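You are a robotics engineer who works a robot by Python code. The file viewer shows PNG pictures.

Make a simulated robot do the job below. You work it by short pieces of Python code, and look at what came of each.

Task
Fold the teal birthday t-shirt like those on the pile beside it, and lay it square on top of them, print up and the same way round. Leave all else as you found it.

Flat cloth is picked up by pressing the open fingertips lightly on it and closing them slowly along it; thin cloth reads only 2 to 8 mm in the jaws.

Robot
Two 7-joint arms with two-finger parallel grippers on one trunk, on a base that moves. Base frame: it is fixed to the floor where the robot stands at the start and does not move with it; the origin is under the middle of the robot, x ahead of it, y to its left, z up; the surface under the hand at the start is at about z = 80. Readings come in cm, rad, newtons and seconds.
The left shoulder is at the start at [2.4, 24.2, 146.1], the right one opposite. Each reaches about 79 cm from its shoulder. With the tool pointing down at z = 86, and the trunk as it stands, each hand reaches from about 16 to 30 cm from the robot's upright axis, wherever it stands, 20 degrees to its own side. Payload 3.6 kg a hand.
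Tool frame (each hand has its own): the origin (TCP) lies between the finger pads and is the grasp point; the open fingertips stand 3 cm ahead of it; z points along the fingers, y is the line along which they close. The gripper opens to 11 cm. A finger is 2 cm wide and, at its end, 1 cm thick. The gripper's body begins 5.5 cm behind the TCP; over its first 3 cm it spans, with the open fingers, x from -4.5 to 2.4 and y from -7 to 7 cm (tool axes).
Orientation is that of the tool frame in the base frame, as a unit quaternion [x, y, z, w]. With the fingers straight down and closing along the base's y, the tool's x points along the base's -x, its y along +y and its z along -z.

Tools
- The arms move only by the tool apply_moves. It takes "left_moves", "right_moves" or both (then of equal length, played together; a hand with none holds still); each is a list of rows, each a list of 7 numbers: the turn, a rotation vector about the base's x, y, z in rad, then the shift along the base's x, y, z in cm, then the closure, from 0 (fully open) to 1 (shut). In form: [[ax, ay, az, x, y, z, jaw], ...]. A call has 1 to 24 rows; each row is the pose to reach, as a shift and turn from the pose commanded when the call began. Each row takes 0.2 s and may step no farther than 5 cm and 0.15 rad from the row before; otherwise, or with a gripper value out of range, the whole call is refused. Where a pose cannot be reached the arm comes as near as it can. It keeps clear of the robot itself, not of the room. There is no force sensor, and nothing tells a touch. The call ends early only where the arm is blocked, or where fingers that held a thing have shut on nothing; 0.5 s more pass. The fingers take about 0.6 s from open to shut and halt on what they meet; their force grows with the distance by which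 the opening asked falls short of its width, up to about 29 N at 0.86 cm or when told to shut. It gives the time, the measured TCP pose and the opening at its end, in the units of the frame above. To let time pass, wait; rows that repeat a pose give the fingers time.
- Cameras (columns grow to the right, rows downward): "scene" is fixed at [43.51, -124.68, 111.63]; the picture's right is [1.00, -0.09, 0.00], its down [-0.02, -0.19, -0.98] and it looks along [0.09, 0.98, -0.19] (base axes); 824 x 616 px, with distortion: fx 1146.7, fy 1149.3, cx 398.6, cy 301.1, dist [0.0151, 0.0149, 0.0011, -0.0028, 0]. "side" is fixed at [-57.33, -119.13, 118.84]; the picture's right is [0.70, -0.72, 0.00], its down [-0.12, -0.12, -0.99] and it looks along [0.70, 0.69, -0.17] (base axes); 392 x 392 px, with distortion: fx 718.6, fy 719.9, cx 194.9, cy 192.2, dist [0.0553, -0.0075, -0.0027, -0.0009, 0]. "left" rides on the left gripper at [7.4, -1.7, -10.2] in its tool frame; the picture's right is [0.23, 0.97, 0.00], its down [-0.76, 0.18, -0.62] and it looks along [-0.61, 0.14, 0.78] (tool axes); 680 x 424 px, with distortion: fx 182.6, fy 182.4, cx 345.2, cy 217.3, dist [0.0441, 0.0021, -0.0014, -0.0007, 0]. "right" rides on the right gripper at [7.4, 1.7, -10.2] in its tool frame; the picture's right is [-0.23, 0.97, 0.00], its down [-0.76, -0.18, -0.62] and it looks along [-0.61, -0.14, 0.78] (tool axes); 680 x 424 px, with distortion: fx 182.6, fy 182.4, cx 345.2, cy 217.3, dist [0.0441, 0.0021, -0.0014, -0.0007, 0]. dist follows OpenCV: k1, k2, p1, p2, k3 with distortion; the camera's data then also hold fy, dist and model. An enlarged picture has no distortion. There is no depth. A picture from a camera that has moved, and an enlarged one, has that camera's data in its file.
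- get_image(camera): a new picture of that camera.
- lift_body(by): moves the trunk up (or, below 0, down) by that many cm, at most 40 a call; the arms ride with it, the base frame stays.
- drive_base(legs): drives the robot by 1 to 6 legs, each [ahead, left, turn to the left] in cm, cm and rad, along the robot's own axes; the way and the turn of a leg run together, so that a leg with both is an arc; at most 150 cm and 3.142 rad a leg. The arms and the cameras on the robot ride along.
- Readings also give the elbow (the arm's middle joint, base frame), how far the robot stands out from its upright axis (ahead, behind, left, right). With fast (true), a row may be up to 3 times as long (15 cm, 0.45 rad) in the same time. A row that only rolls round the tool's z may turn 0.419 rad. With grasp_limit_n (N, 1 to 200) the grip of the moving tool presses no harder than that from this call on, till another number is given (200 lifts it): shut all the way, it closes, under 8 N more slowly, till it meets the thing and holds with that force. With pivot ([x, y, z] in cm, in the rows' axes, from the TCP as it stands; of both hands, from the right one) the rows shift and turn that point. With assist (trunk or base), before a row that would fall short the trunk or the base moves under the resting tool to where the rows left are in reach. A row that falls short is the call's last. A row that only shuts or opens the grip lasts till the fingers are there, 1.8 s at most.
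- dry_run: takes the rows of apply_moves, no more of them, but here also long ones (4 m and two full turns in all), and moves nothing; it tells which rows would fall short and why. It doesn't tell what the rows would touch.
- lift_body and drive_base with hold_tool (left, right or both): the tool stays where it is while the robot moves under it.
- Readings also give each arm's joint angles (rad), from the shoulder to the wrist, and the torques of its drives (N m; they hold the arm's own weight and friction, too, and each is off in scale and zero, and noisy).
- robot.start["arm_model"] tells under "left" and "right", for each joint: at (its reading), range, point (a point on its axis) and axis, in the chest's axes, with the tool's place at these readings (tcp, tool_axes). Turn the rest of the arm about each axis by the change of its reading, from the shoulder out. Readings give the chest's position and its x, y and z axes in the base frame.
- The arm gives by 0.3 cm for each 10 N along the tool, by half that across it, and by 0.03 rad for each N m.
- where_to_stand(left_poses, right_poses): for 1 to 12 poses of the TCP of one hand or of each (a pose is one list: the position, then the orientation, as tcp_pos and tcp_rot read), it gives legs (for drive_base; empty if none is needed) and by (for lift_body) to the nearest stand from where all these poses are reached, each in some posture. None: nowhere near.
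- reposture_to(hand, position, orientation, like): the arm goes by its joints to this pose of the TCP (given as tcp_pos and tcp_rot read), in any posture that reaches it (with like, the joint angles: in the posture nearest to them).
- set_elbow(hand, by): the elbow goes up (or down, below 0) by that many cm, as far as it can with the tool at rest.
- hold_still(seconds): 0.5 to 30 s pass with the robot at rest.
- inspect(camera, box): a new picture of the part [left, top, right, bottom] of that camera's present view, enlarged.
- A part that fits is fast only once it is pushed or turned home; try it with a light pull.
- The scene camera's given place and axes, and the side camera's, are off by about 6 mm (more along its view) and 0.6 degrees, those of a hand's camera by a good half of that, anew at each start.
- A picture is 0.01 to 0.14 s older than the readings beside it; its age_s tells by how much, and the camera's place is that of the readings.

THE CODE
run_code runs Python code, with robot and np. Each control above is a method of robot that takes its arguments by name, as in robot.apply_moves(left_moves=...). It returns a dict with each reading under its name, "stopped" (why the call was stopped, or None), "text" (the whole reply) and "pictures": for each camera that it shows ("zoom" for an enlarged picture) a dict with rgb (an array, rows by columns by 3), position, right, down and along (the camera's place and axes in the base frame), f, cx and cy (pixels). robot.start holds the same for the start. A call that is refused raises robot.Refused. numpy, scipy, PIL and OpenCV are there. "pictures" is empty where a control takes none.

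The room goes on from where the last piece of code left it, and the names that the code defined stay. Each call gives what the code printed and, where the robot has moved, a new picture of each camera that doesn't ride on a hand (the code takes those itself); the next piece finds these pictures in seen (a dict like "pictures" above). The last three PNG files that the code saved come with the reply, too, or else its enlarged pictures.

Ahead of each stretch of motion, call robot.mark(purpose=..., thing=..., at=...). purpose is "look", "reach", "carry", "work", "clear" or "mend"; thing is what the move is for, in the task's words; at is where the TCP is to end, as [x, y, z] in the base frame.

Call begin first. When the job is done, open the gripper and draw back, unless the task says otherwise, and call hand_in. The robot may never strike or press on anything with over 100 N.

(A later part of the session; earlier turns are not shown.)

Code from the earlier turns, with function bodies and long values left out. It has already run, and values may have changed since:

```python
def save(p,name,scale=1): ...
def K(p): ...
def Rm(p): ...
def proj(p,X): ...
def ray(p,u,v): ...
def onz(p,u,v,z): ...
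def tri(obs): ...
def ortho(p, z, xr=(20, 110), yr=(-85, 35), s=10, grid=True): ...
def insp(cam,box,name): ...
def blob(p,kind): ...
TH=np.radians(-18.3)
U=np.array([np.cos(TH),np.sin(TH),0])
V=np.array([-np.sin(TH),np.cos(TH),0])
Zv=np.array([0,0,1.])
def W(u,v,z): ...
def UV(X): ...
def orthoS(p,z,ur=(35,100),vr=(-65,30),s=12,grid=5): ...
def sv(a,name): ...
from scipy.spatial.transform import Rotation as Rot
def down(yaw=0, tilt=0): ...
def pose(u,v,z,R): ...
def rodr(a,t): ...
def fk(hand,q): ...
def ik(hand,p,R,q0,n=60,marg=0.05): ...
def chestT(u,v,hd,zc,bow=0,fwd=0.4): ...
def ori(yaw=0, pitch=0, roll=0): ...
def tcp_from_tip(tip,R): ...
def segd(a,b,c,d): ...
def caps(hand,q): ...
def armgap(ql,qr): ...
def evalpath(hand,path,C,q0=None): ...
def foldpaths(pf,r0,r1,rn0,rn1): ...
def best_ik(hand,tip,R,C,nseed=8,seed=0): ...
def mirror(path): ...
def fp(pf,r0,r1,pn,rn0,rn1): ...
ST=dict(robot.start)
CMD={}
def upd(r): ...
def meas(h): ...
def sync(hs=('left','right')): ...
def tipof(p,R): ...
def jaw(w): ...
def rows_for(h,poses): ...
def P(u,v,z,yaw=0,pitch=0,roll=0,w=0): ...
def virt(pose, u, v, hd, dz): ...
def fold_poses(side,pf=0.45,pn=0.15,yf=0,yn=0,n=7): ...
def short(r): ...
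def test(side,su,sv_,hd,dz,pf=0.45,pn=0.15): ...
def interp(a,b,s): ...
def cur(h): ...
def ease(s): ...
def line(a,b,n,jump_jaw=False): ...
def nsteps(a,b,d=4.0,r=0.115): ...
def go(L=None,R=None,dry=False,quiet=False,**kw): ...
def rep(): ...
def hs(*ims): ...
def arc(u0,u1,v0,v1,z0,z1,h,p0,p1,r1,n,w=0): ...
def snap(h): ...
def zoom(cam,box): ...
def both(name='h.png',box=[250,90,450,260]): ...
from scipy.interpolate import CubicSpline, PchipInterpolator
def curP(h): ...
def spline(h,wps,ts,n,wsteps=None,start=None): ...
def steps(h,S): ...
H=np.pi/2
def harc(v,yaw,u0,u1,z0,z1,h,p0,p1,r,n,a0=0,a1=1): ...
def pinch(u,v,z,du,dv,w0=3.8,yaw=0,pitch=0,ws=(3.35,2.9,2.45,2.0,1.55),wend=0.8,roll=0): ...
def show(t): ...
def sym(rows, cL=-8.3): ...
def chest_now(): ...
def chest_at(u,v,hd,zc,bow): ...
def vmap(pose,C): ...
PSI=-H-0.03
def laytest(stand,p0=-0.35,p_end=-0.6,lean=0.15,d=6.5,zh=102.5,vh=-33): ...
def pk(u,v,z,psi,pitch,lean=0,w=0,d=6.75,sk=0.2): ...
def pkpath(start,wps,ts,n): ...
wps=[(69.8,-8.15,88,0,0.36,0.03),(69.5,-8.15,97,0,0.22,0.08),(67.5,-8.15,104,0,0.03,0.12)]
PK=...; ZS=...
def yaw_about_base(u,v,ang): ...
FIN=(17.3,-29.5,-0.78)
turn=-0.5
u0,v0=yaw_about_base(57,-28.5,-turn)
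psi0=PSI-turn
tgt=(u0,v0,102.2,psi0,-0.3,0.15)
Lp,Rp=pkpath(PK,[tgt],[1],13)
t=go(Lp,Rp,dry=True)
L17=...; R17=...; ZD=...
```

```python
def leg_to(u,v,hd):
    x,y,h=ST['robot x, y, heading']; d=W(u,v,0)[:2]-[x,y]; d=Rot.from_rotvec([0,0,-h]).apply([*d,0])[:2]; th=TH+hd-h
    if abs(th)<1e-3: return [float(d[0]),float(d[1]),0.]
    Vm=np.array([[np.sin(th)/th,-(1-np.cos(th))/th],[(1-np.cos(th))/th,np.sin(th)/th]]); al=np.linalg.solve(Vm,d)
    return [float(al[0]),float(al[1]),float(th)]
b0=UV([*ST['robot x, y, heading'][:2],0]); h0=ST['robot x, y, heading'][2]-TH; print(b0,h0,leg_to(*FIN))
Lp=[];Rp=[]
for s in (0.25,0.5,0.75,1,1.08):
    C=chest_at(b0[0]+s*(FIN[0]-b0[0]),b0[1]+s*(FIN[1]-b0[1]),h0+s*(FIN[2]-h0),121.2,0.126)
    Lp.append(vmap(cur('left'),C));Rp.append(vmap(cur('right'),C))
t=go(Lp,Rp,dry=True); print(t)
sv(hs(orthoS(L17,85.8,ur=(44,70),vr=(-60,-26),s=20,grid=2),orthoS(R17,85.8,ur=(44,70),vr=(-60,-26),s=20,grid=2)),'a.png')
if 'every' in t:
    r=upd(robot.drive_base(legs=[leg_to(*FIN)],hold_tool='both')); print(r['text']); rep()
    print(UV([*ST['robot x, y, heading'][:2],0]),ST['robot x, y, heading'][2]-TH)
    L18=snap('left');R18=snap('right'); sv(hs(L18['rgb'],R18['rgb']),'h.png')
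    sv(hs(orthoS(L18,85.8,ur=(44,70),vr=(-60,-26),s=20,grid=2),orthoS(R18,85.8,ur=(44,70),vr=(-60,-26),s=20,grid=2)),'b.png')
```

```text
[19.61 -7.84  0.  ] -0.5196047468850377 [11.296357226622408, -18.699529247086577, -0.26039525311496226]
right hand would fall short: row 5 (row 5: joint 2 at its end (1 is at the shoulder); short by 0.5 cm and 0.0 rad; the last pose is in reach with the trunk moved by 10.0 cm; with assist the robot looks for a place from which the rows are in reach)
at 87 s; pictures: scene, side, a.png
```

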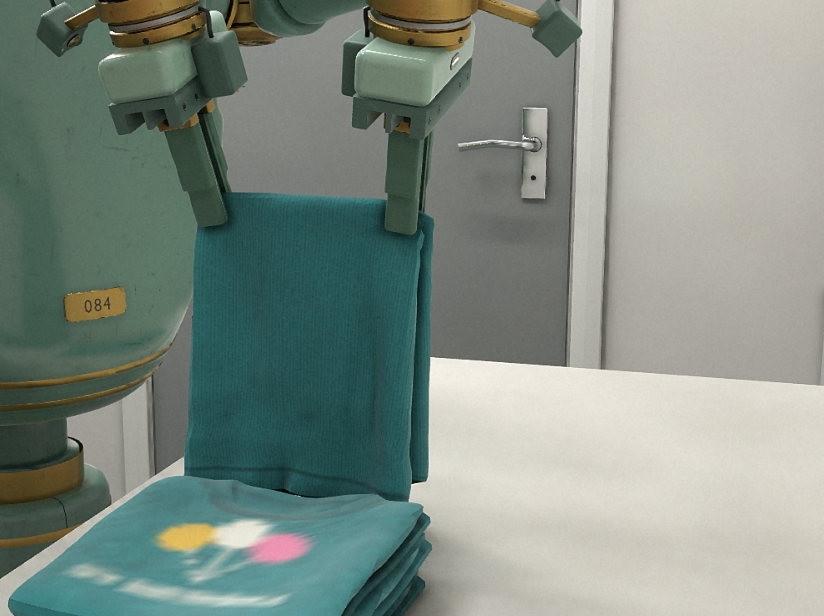

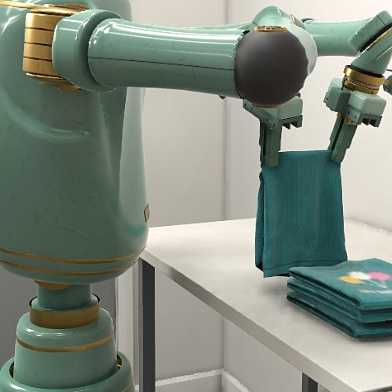

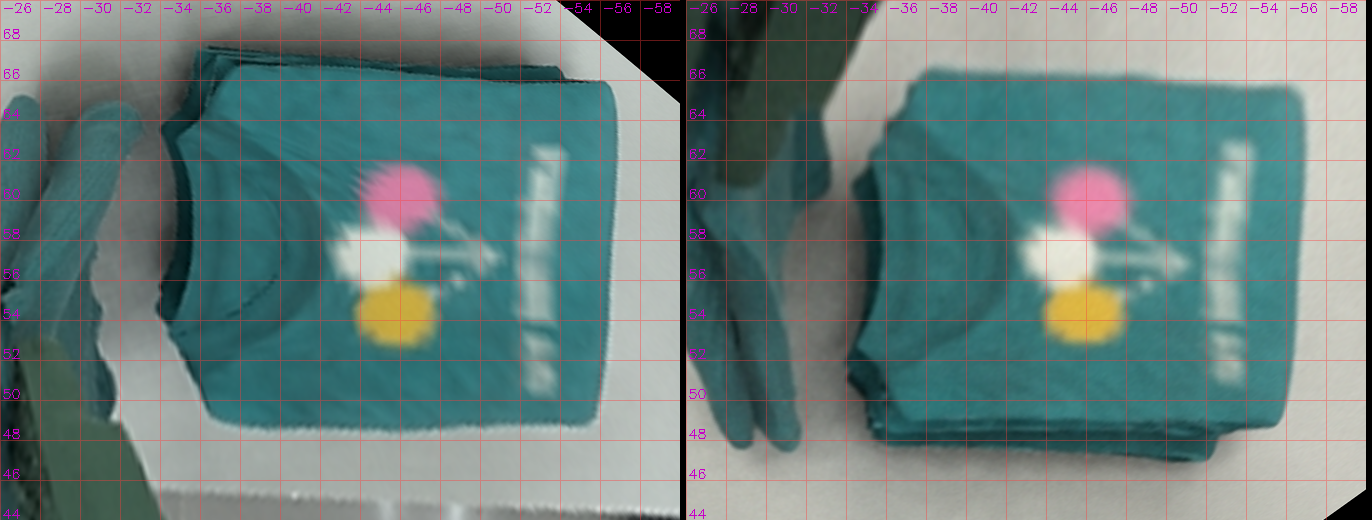

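```python
FIN=(17.3,-29.2,-0.78)
r=upd(robot.drive_base(legs=[leg_to(*FIN)],hold_tool='both')); print(r['text']); rep()
print(UV([*ST['robot x, y, heading'][:2],0]),ST['robot x, y, heading'][2]-TH)
L18=snap('left');R18=snap('right'); sv(hs(L18['rgb'],R18['rgb']),'h.png')
sv(hs(orthoS(L18,85.8,ur=(44,70),vr=(-60,-26),s=20,grid=2),orthoS(R18,85.8,ur=(44,70),vr=(-60,-26),s=20,grid=2)),'b.png')
```

```text
time: 91.5
left_tcp_pos: [51.19, -48.6, 105.0]
left_tcp_rot: [0.967, -0.191, -0.049, -0.159]
left_gripper_width: 0.72
left_joint angles: [1.902, 1.192, -1.738, 2.171, 2.683, -2.295, -0.592]
left_joint torques: [10.88, -1.24, 6.81, -1.16, 0.15, -0.18, -0.04]
left_elbow: [63.31, -28.2, 123.41]
right_tcp_pos: [37.66, -43.8, 104.99]
right_tcp_rot: [0.17, 0.971, 0.135, 0.098]
right_gripper_width: 0.68
right_joint angles: [1.646, -0.347, -1.48, 1.682, 1.967, -1.613, 1.749]
right_joint torques: [10.29, 0.28, 7.41, 0.64, 0.05, 0.31, 0.1]
right_elbow: [13.41, -69.21, 119.8]
trunk travel left (down, up): [-32.6, 43.8]
robot x, y, heading: [7.5, -33.32, -1.104]
stands out: [45.0, 30.0, 59.0, 31.0]
chest position: [9.58, -37.27, 121.22]
chest axes: [[0.444, -0.8871, -0.1259], [0.8942, 0.4476, -0.0005], [0.0567, -0.1124, 0.992]]
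left tip [ 63.46 -29.17 102.17] err [ 0.18 -0.09  0.02] rot 0.008 w 0.72 elbow [ 68.96  -6.89 123.41] tq [10.88, -1.24, 6.81, -1.16, 0.15, -0.18, -0.04]
right tip [ 49.97 -28.89 102.16] err [ 0.21 -0.08  0.03] rot 0.008 w 0.68 elbow [ 34.46 -61.5  119.8 ] tq [10.29, 0.28, 7.41, 0.64, 0.05, 0.31, 0.1]
[ 17.58 -29.28   0.  ] -0.7846047468850378
at 92 s; pictures: scene, side, h.png, b.png
```

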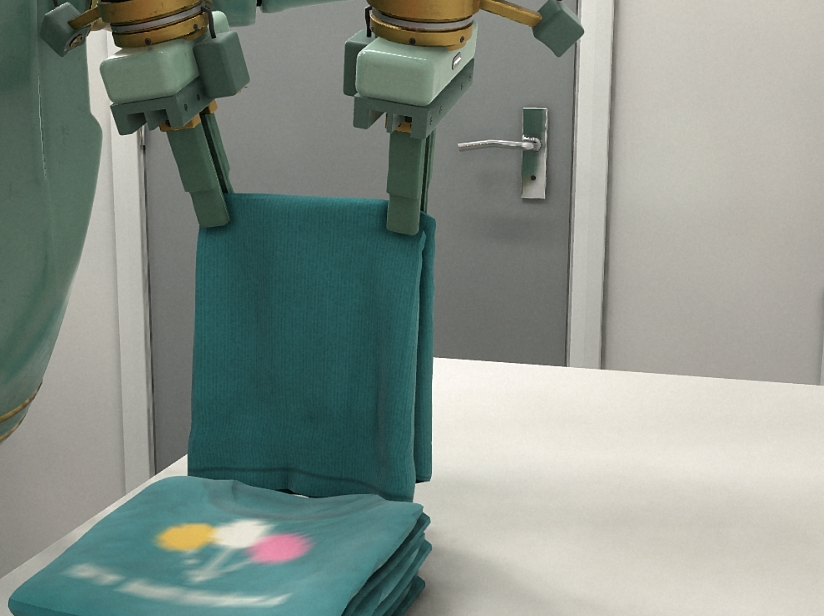

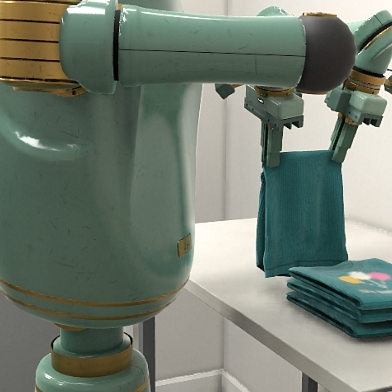

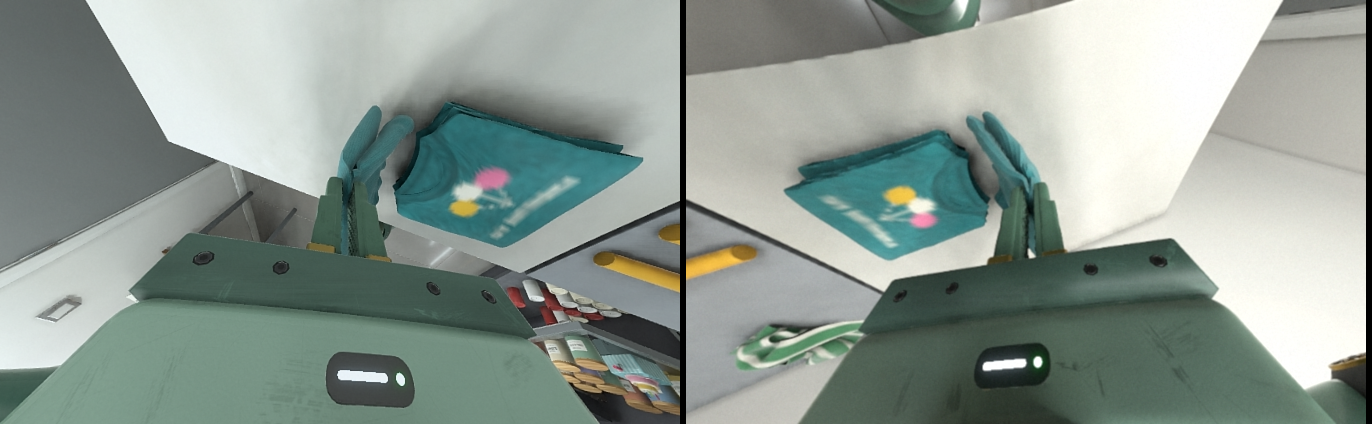

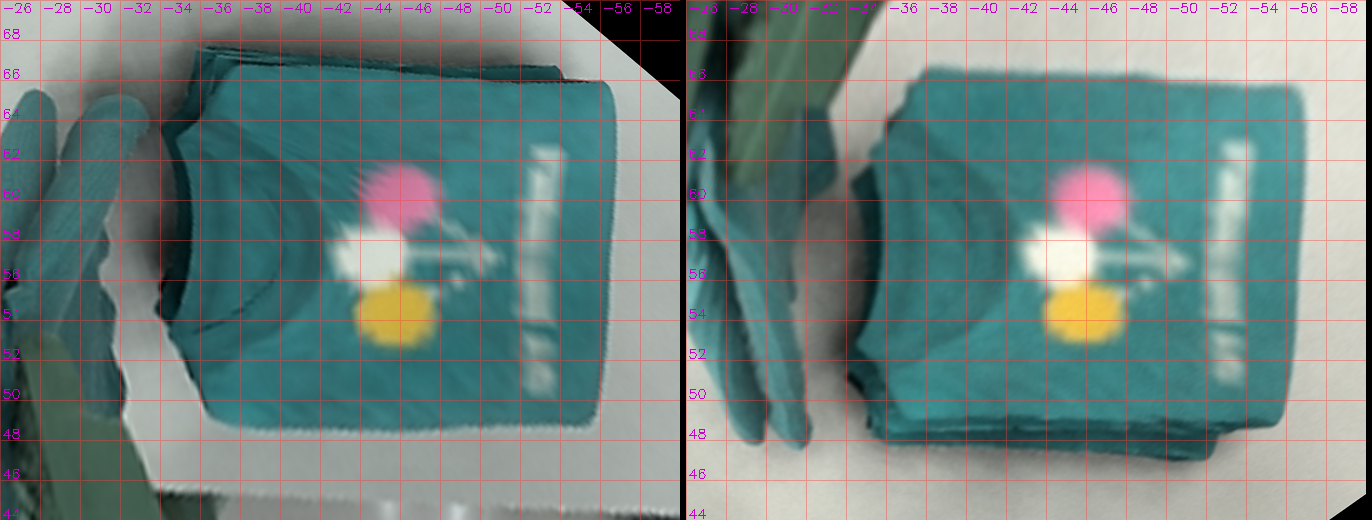

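```python
sync()
tl=UV(tipof(*CMD['left'])); tr=UV(tipof(*CMD['right'])); c=(tl+tr)/2
psi_now=np.arctan2(tl[1]-tr[1],tl[0]-tr[0])-H-np.arctan2(0.2,6.75)
print(c,psi_now,PSI)
PK=[c[0],c[1],c[2],psi_now,-0.3,0.15]
print([np.round(a[0]-CMD[h][0],2) for a,h in zip(pk(*PK),('left','right'))],[(a[1]*CMD[h][1].inv()).magnitude() for a,h in zip(pk(*PK),('left','right'))])
PS2=PSI-0.025
w1=[(57.9,-35,101.9,PS2,-0.32,0.15),(57.8,-42,100.3,PS2,-0.38,0.15),(57.7,-46.5,97.3,PS2,-0.46,0.15),(57.6,-50,92.8,PS2,-0.55,0.15)]
w2=[(57.5,-51.9,89.3,PS2,-0.6,0.15),(57.4,-53.9,88,PS2,-0.62,0.15)]
Lp,Rp=pkpath(PK,w1,[1,2.1,3,3.9],15)
L2_,R2_=pkpath(list(w1[-1]),w2,[1,1.7],6)
t=go(Lp+L2_,Rp+R2_,dry=True); print(t,steps('left',Lp))
if 'every' in t:
    go(Lp,Rp); PK=list(w1[-1])
    L19=snap('left');R19=snap('right'); sv(hs(L19['rgb'],R19['rgb']),'h.png')
    ZD=insp('side',[242,180,392,350],'z2.png')
```

```text
[ 56.72 -29.03 102.16] -1.621170425944246 -1.6007963267948966
[array([-0.01, -0.  , -0.  ]), array([-0.01,  0.01,  0.01])] [0.007854649251293743, 0.006195044395816674]
every row is in reach (np.float64(2.22), 0.029)
left tip [ 64.29 -50.17  92.84] err [-0.06  0.    0.04] rot 0.002 w 0.71 elbow [ 65.4  -33.77 118.71] tq [18.45, 0.61, 6.35, -0.52, -0.02, -0.19, -0.03]
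right tip [ 50.82 -49.92  92.72] err [-0.04 -0.09 -0.08] rot 0.004 w 0.68 elbow [ 21.59 -74.16 108.23] tq [14.21, -0.94, 6.37, 3.33, 0.37, 0.39, 0.08]
at 95 s; pictures: scene, side, h.png, z2.png
```

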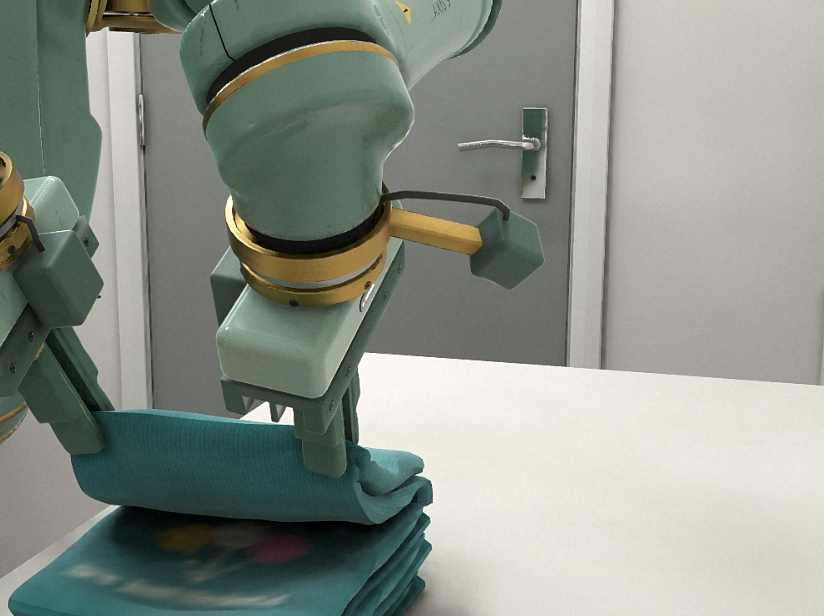

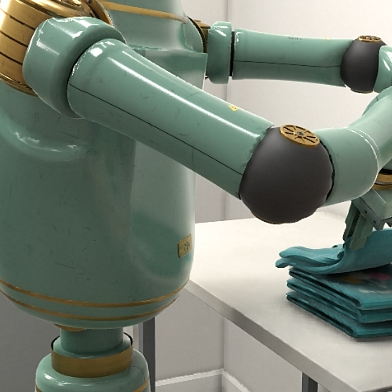

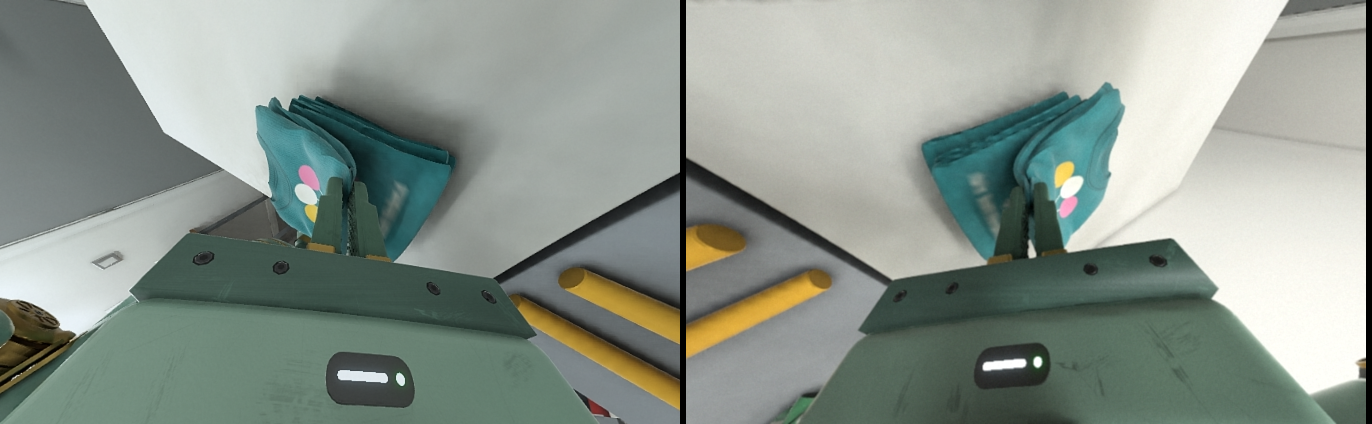

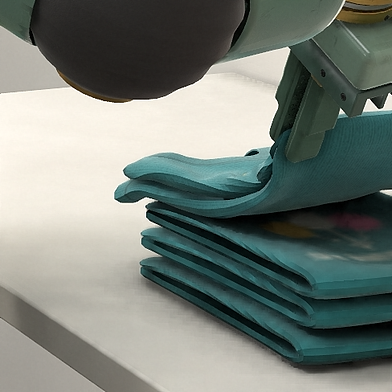

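```python
sv(hs(orthoS(L19,88,ur=(44,70),vr=(-60,-26),s=20,grid=2),orthoS(R19,88,ur=(44,70),vr=(-60,-26),s=20,grid=2)),'b.png')
a=zoom('left',[235,80,385,230]); b=zoom('right',[310,70,460,220]); sv(hs(a['rgb'],b['rgb']),'h.png')
for k in 'yp':
    obs=[(p,*blob(p,k)) for p in (a,b)]; print(k,show(tri(obs)))
```

```text
y (array([ 54.69, -43.19,  88.78]), array([0.23, 0.23]))
p (array([ 60.42, -42.99,  88.85]), array([0.19, 0.19]))
at 95 s; pictures: b.png, h.png
```

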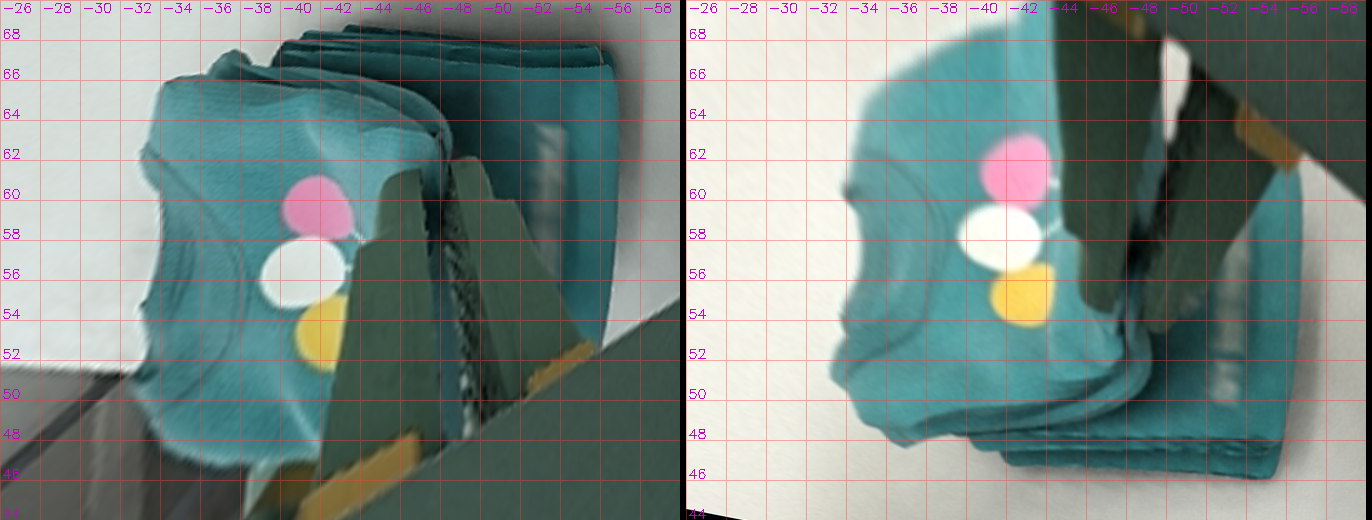

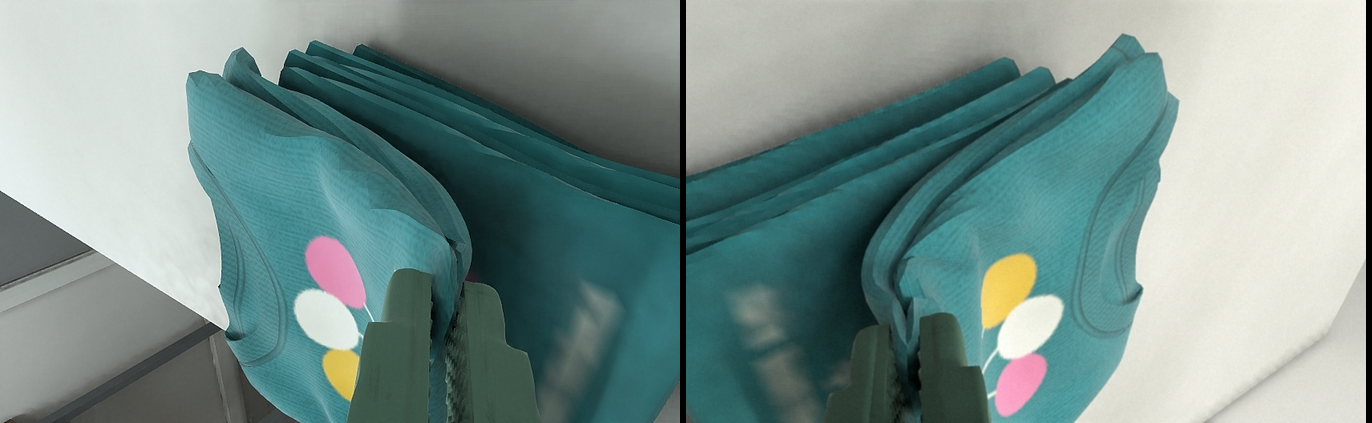

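```python
w2=[(57.4,-52.2,89.4,PS2,-0.6,0.15),(57.25,-54.1,88,PS2,-0.64,0.15)]
Lp,Rp=pkpath(PK,w2,[1,1.7],7)
t=go(Lp,Rp,dry=True); print(t,steps('left',Lp))
if 'every' in t:
    go(Lp,Rp); PK=list(w2[-1])
    L20=snap('left');R20=snap('right')
    a=zoom('left',[215,80,415,250]); b=zoom('right',[280,70,480,240]); sv(hs(a['rgb'],b['rgb']),'h.png')
    ZD=insp('side',[262,200,392,350],'z2.png')
    sv(hs(orthoS(L20,88,ur=(44,70),vr=(-60,-26),s=20,grid=2),orthoS(R20,88,ur=(44,70),vr=(-60,-26),s=20,grid=2)),'b.png')
    for k in 'yp':
        obs=[(p,*blob(p,k)) for p in (a,b)]; print(k,show(tri(obs)))
```

```text
every row is in reach (np.float64(1.19), 0.016)
left tip [ 64.01 -54.31  87.99] err [ 0.02 -0.03 -0.01] rot 0.004 w 0.72 elbow [ 57.71 -41.07 113.81] tq [18.59, -0.47, 3.83, -1.25, -0.32, -0.49, -0.16]
right tip [ 50.48 -53.94  88.  ] err [-0.02 -0.01  0.  ] rot 0.002 w 0.68 elbow [ 19.04 -74.09 105.21] tq [13.84, -0.36, 5.54, 3.52, 0.43, 0.33, 0.1]
y (array([ 54.  , -46.48,  88.64]), array([0.16, 0.16]))
p (array([ 59.89, -46.03,  88.48]), array([0.2, 0.2]))
at 97 s; pictures: scene, side, h.png, z2.png, b.png
```

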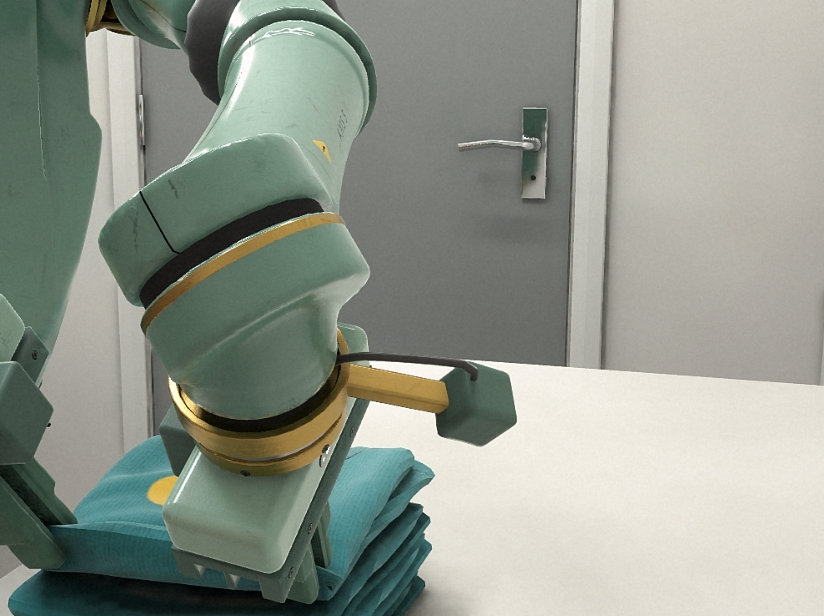

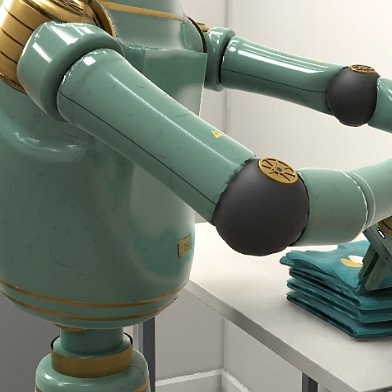

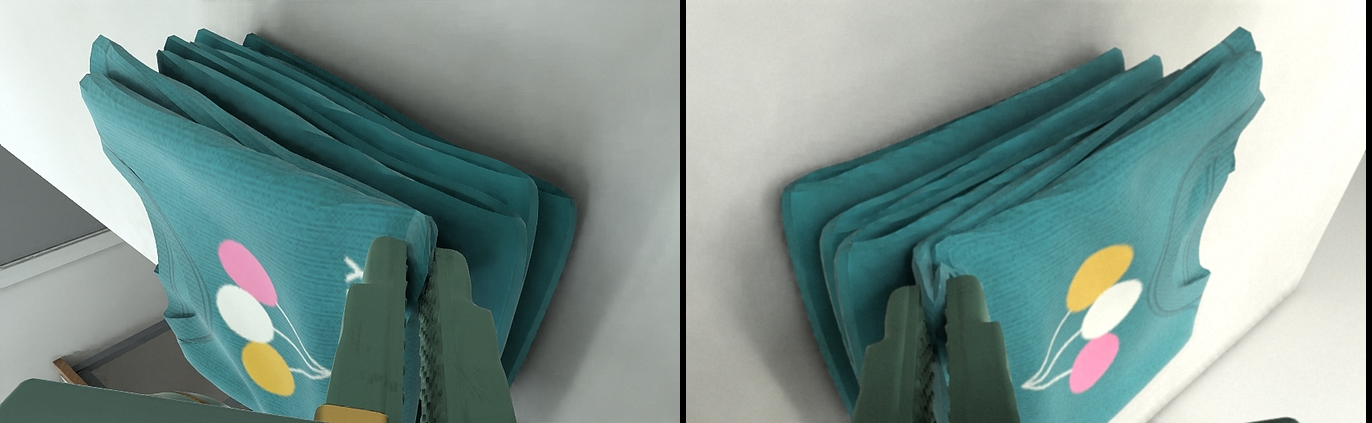

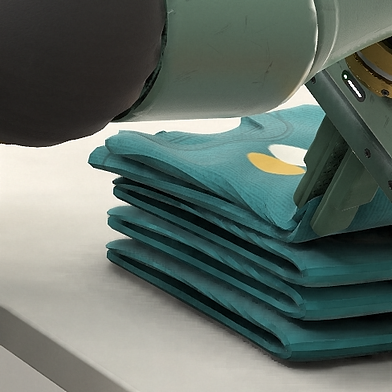

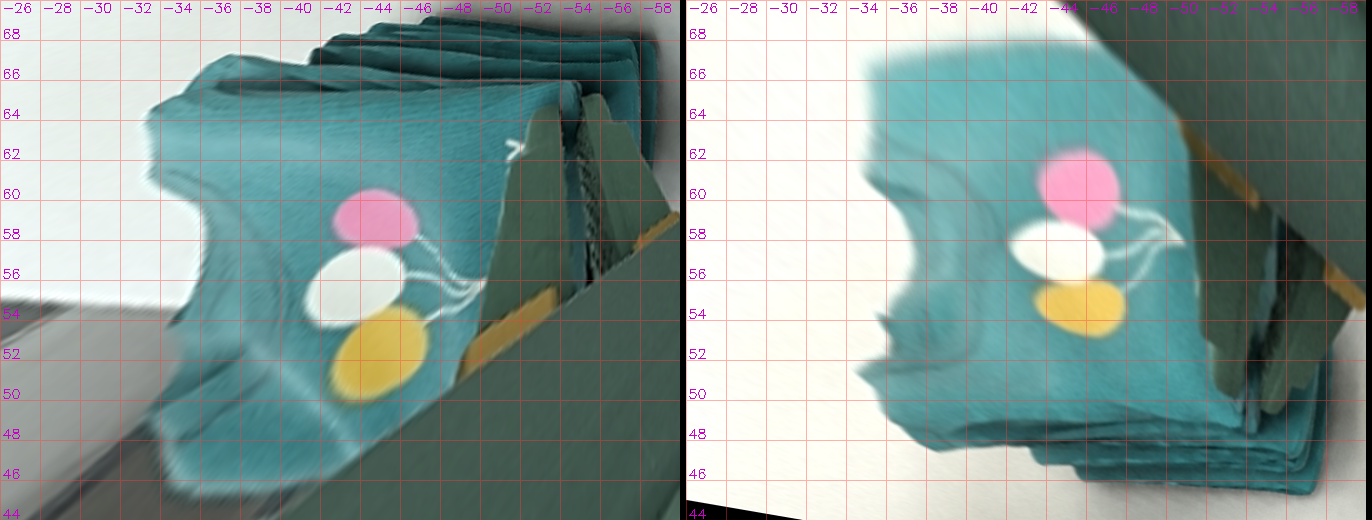

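```python
rows=[(57.25,-54.2,88.25,PS2,-0.63,0.15,1.7),(57.25,-54.5,88.7,PS2,-0.61,0.15,2.6),(57.25,-55.1,89.4,PS2,-0.58,0.15,3.2),(57.25,-55.8,90.4,PS2,-0.53,0.15,3.4),(57.25,-56.4,91.8,PS2,-0.47,0.15,3.4),(57.25,-56.4,93.6,PS2,-0.4,0.15,3.4),(57.25,-55.5,95.4,PS2,-0.32,0.15,3.4),(57.25,-54,96.5,PS2,-0.25,0.15,3.4)]
S=[pk(*r_) for r_ in rows]; Lp=[s[0] for s in S]; Rp=[s[1] for s in S]
t=go(Lp,Rp,dry=True); print(t,steps('left',Lp))
if 'every' in t:
    robot.mark(purpose='clear',thing="the folded t-shirt on the pile",at=[float(x) for x in Rp[-1][0]])
    go(Lp,Rp); PK=list(rows[-1])
    L21=snap('left');R21=snap('right'); sv(hs(L21['rgb'],R21['rgb']),'h.png')
    ZD=insp('side',[262,200,392,350],'z2.png')
    sv(hs(orthoS(L21,88,ur=(44,70),vr=(-60,-28),s=20,grid=2),orthoS(R21,88,ur=(44,70),vr=(-60,-28),s=20,grid=2)),'b.png')
```

```text
every row is in reach (np.float64(2.19), 0.08)
left tip [ 63.94 -54.23  96.49] err [-0.06 -0.04 -0.  ] rot 0.005 w 3.52 elbow [ 67.19 -30.85 119.88] tq [18.13, -0.65, 6.79, -0.18, 0.22, -0.19, -0.09]
right tip [ 50.42 -53.84  96.47] err [-0.08 -0.02 -0.03] rot 0.004 w 3.48 elbow [ 23.18 -75.54 114.38] tq [14.98, -1.07, 7.34, 1.34, 0.13, 0.21, -0.03]
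at 100 s; pictures: scene, side, h.png, z2.png, b.png
```

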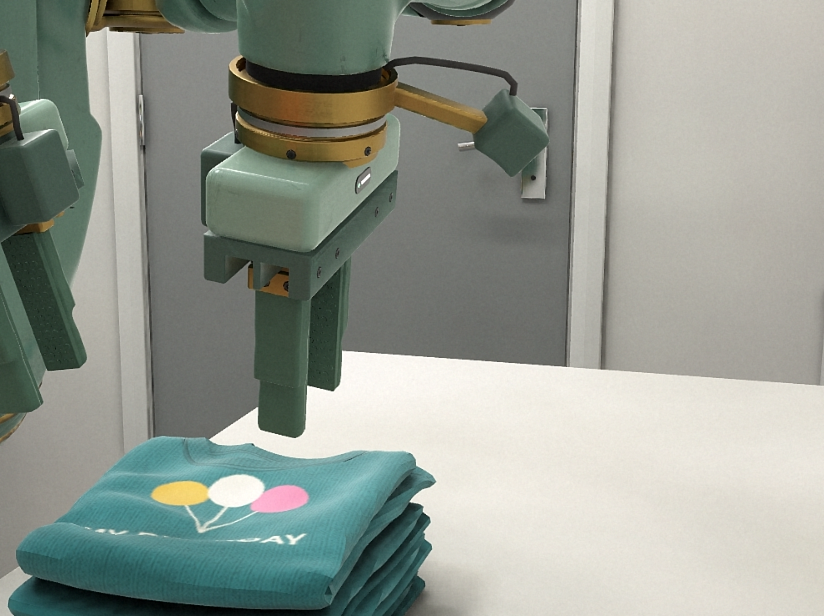

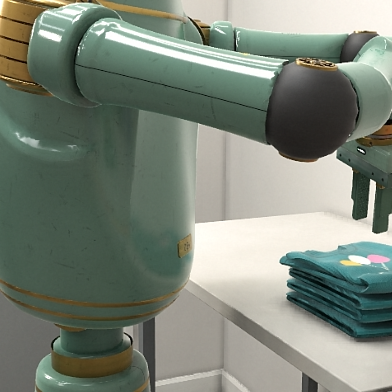

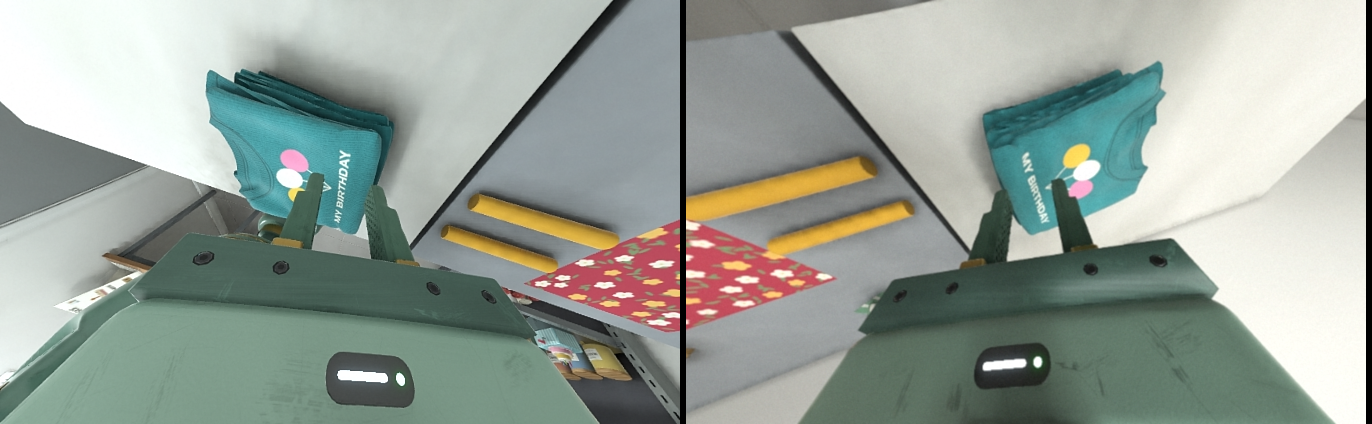

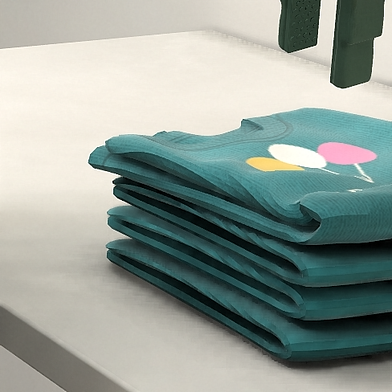

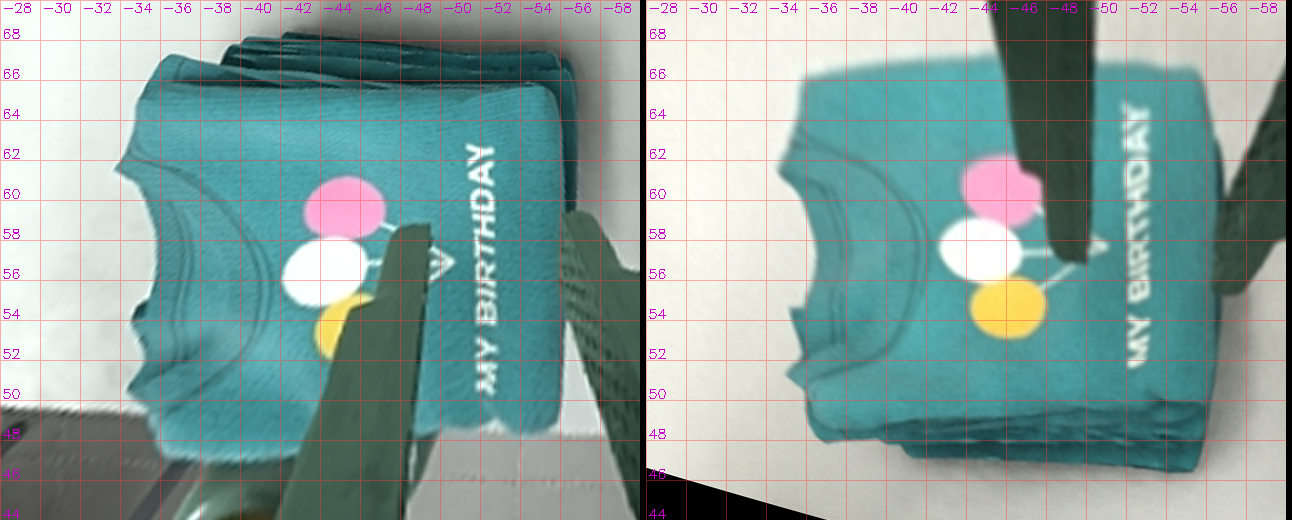

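```python
a=zoom('left',[190,55,410,245]); b=zoom('right',[280,50,500,245]); sv(hs(a['rgb'],b['rgb']),'h.png')
ZS=insp('scene',[0,400,450,616],'z1.png'); ZD=insp('side',[315,240,392,317],'z2.png')
S21=seen['scene']
for k in 'yp':
    print(k,show(tri([(ZS,*blob(ZS,k)),(b,*blob(b,k))])))
```

```text
y (array([ 54.05, -46.47,  88.55]), array([0.19, 0.19]))
p (array([ 59.82, -46.05,  88.47]), array([0.11, 0.11]))
at 100 s; pictures: h.png, z1.png, z2.png
```

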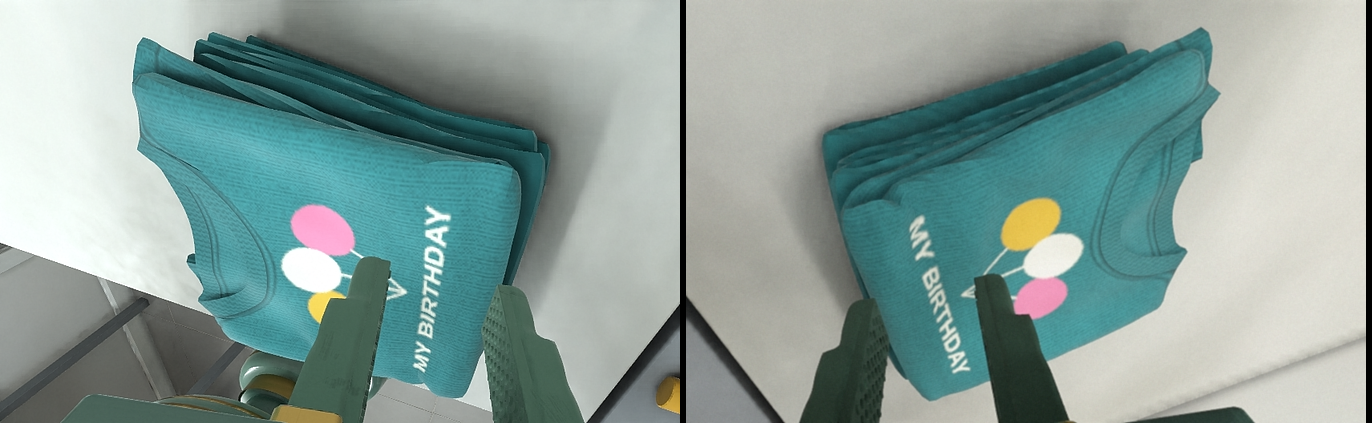

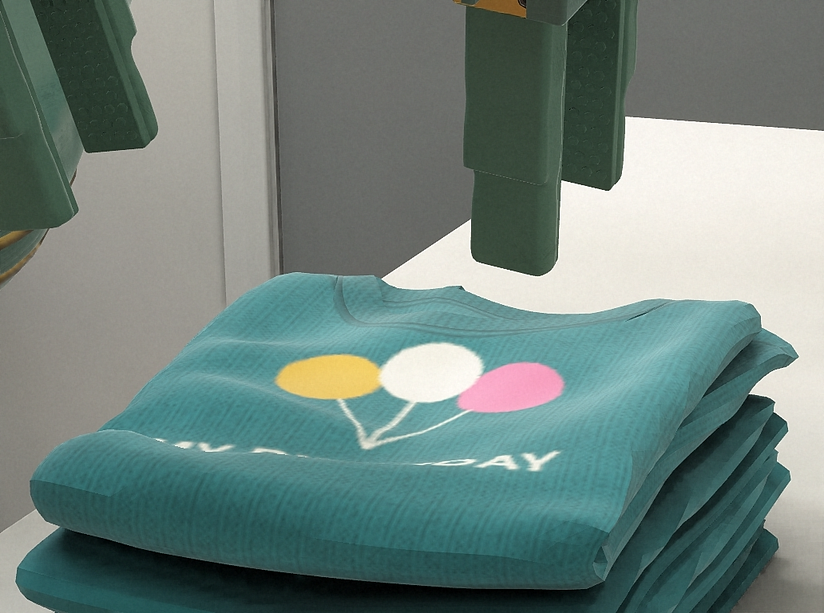

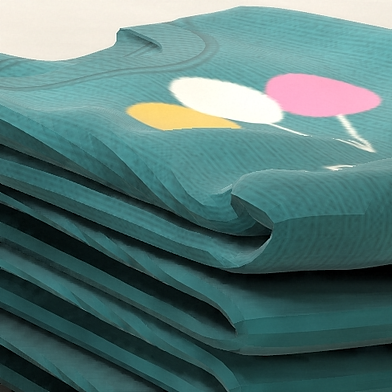

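```python
Ll=cur('left'); Rr=cur('right')
Lt=(Ll[0]+W(1,14,11),Ll[1],0.); Rt=(Rr[0]+W(-7,-3,11),Rr[1],0.)
Lp=line(Ll,Lt,7); Rp=line(Rr,Rt,7)
t=go(Lp,Rp,dry=True); print(t)
if 'every' in t:
    robot.mark(purpose='clear',thing="the pile of t-shirts",at=[float(x) for x in Rt[0]])
    go(Lp,Rp)
    L22=snap('left');R22=snap('right'); sv(hs(L22['rgb'],R22['rgb']),'h.png')
    sv(hs(orthoS(L22,88,ur=(44,70),vr=(-60,-28),s=20,grid=2),orthoS(R22,88,ur=(44,70),vr=(-60,-28),s=20,grid=2)),'b.png')
    ZD=insp('side',[272,230,392,350],'z2.png')
```

```text
every row is in reach
left tip [ 64.94 -40.22 107.47] err [-0.06 -0.04 -0.02] rot 0.002 w 11.0 elbow [ 69.94 -16.91 127.29] tq [14.43, -1.58, 6.78, -1.45, 0.24, -0.11, -0.03]
right tip [ 43.49 -56.81 107.52] err [-0.01  0.01  0.02] rot 0.004 w 10.97 elbow [ 17.64 -79.49 122.19] tq [14.23, -0.01, 6.13, -0.49, 0.19, 0.15, -0.01]
at 101 s; pictures: scene, side, h.png, b.png, z2.png
```

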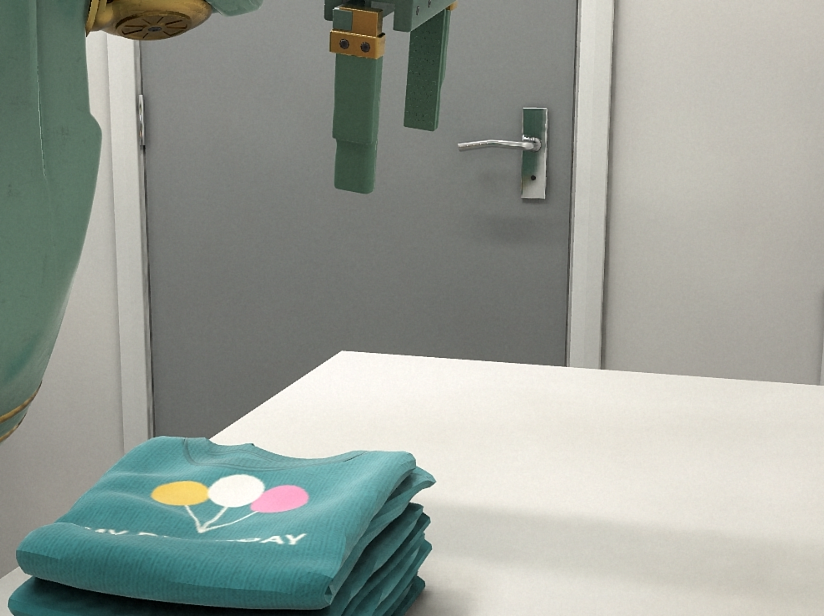

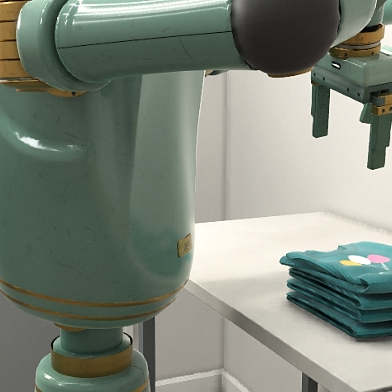

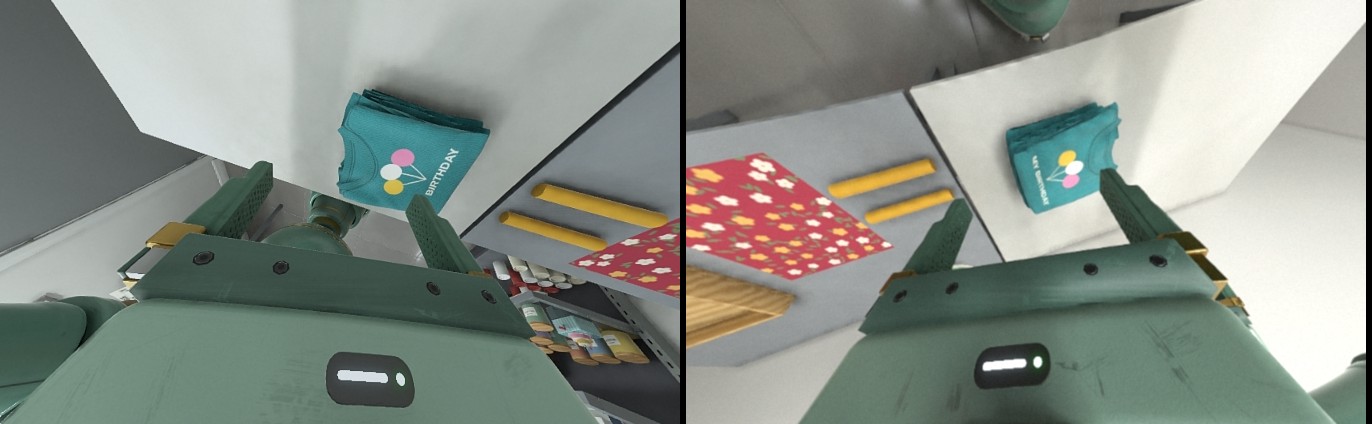

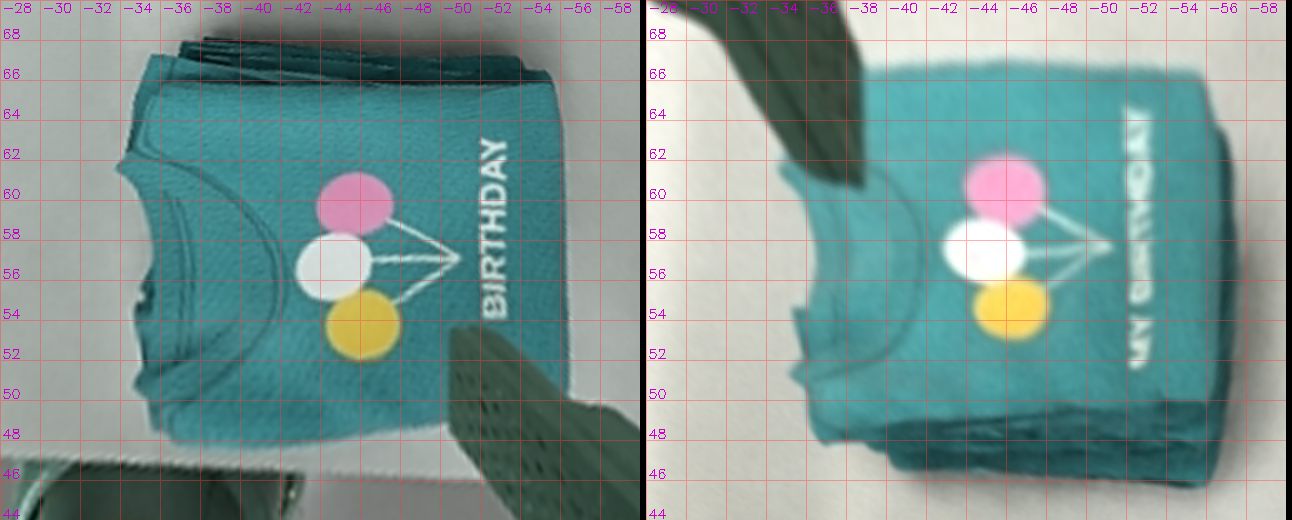

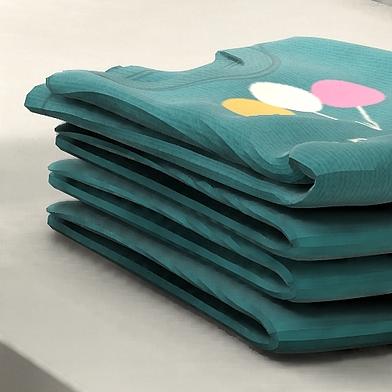

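Request:
hand_in()

```text
Handed in.
```

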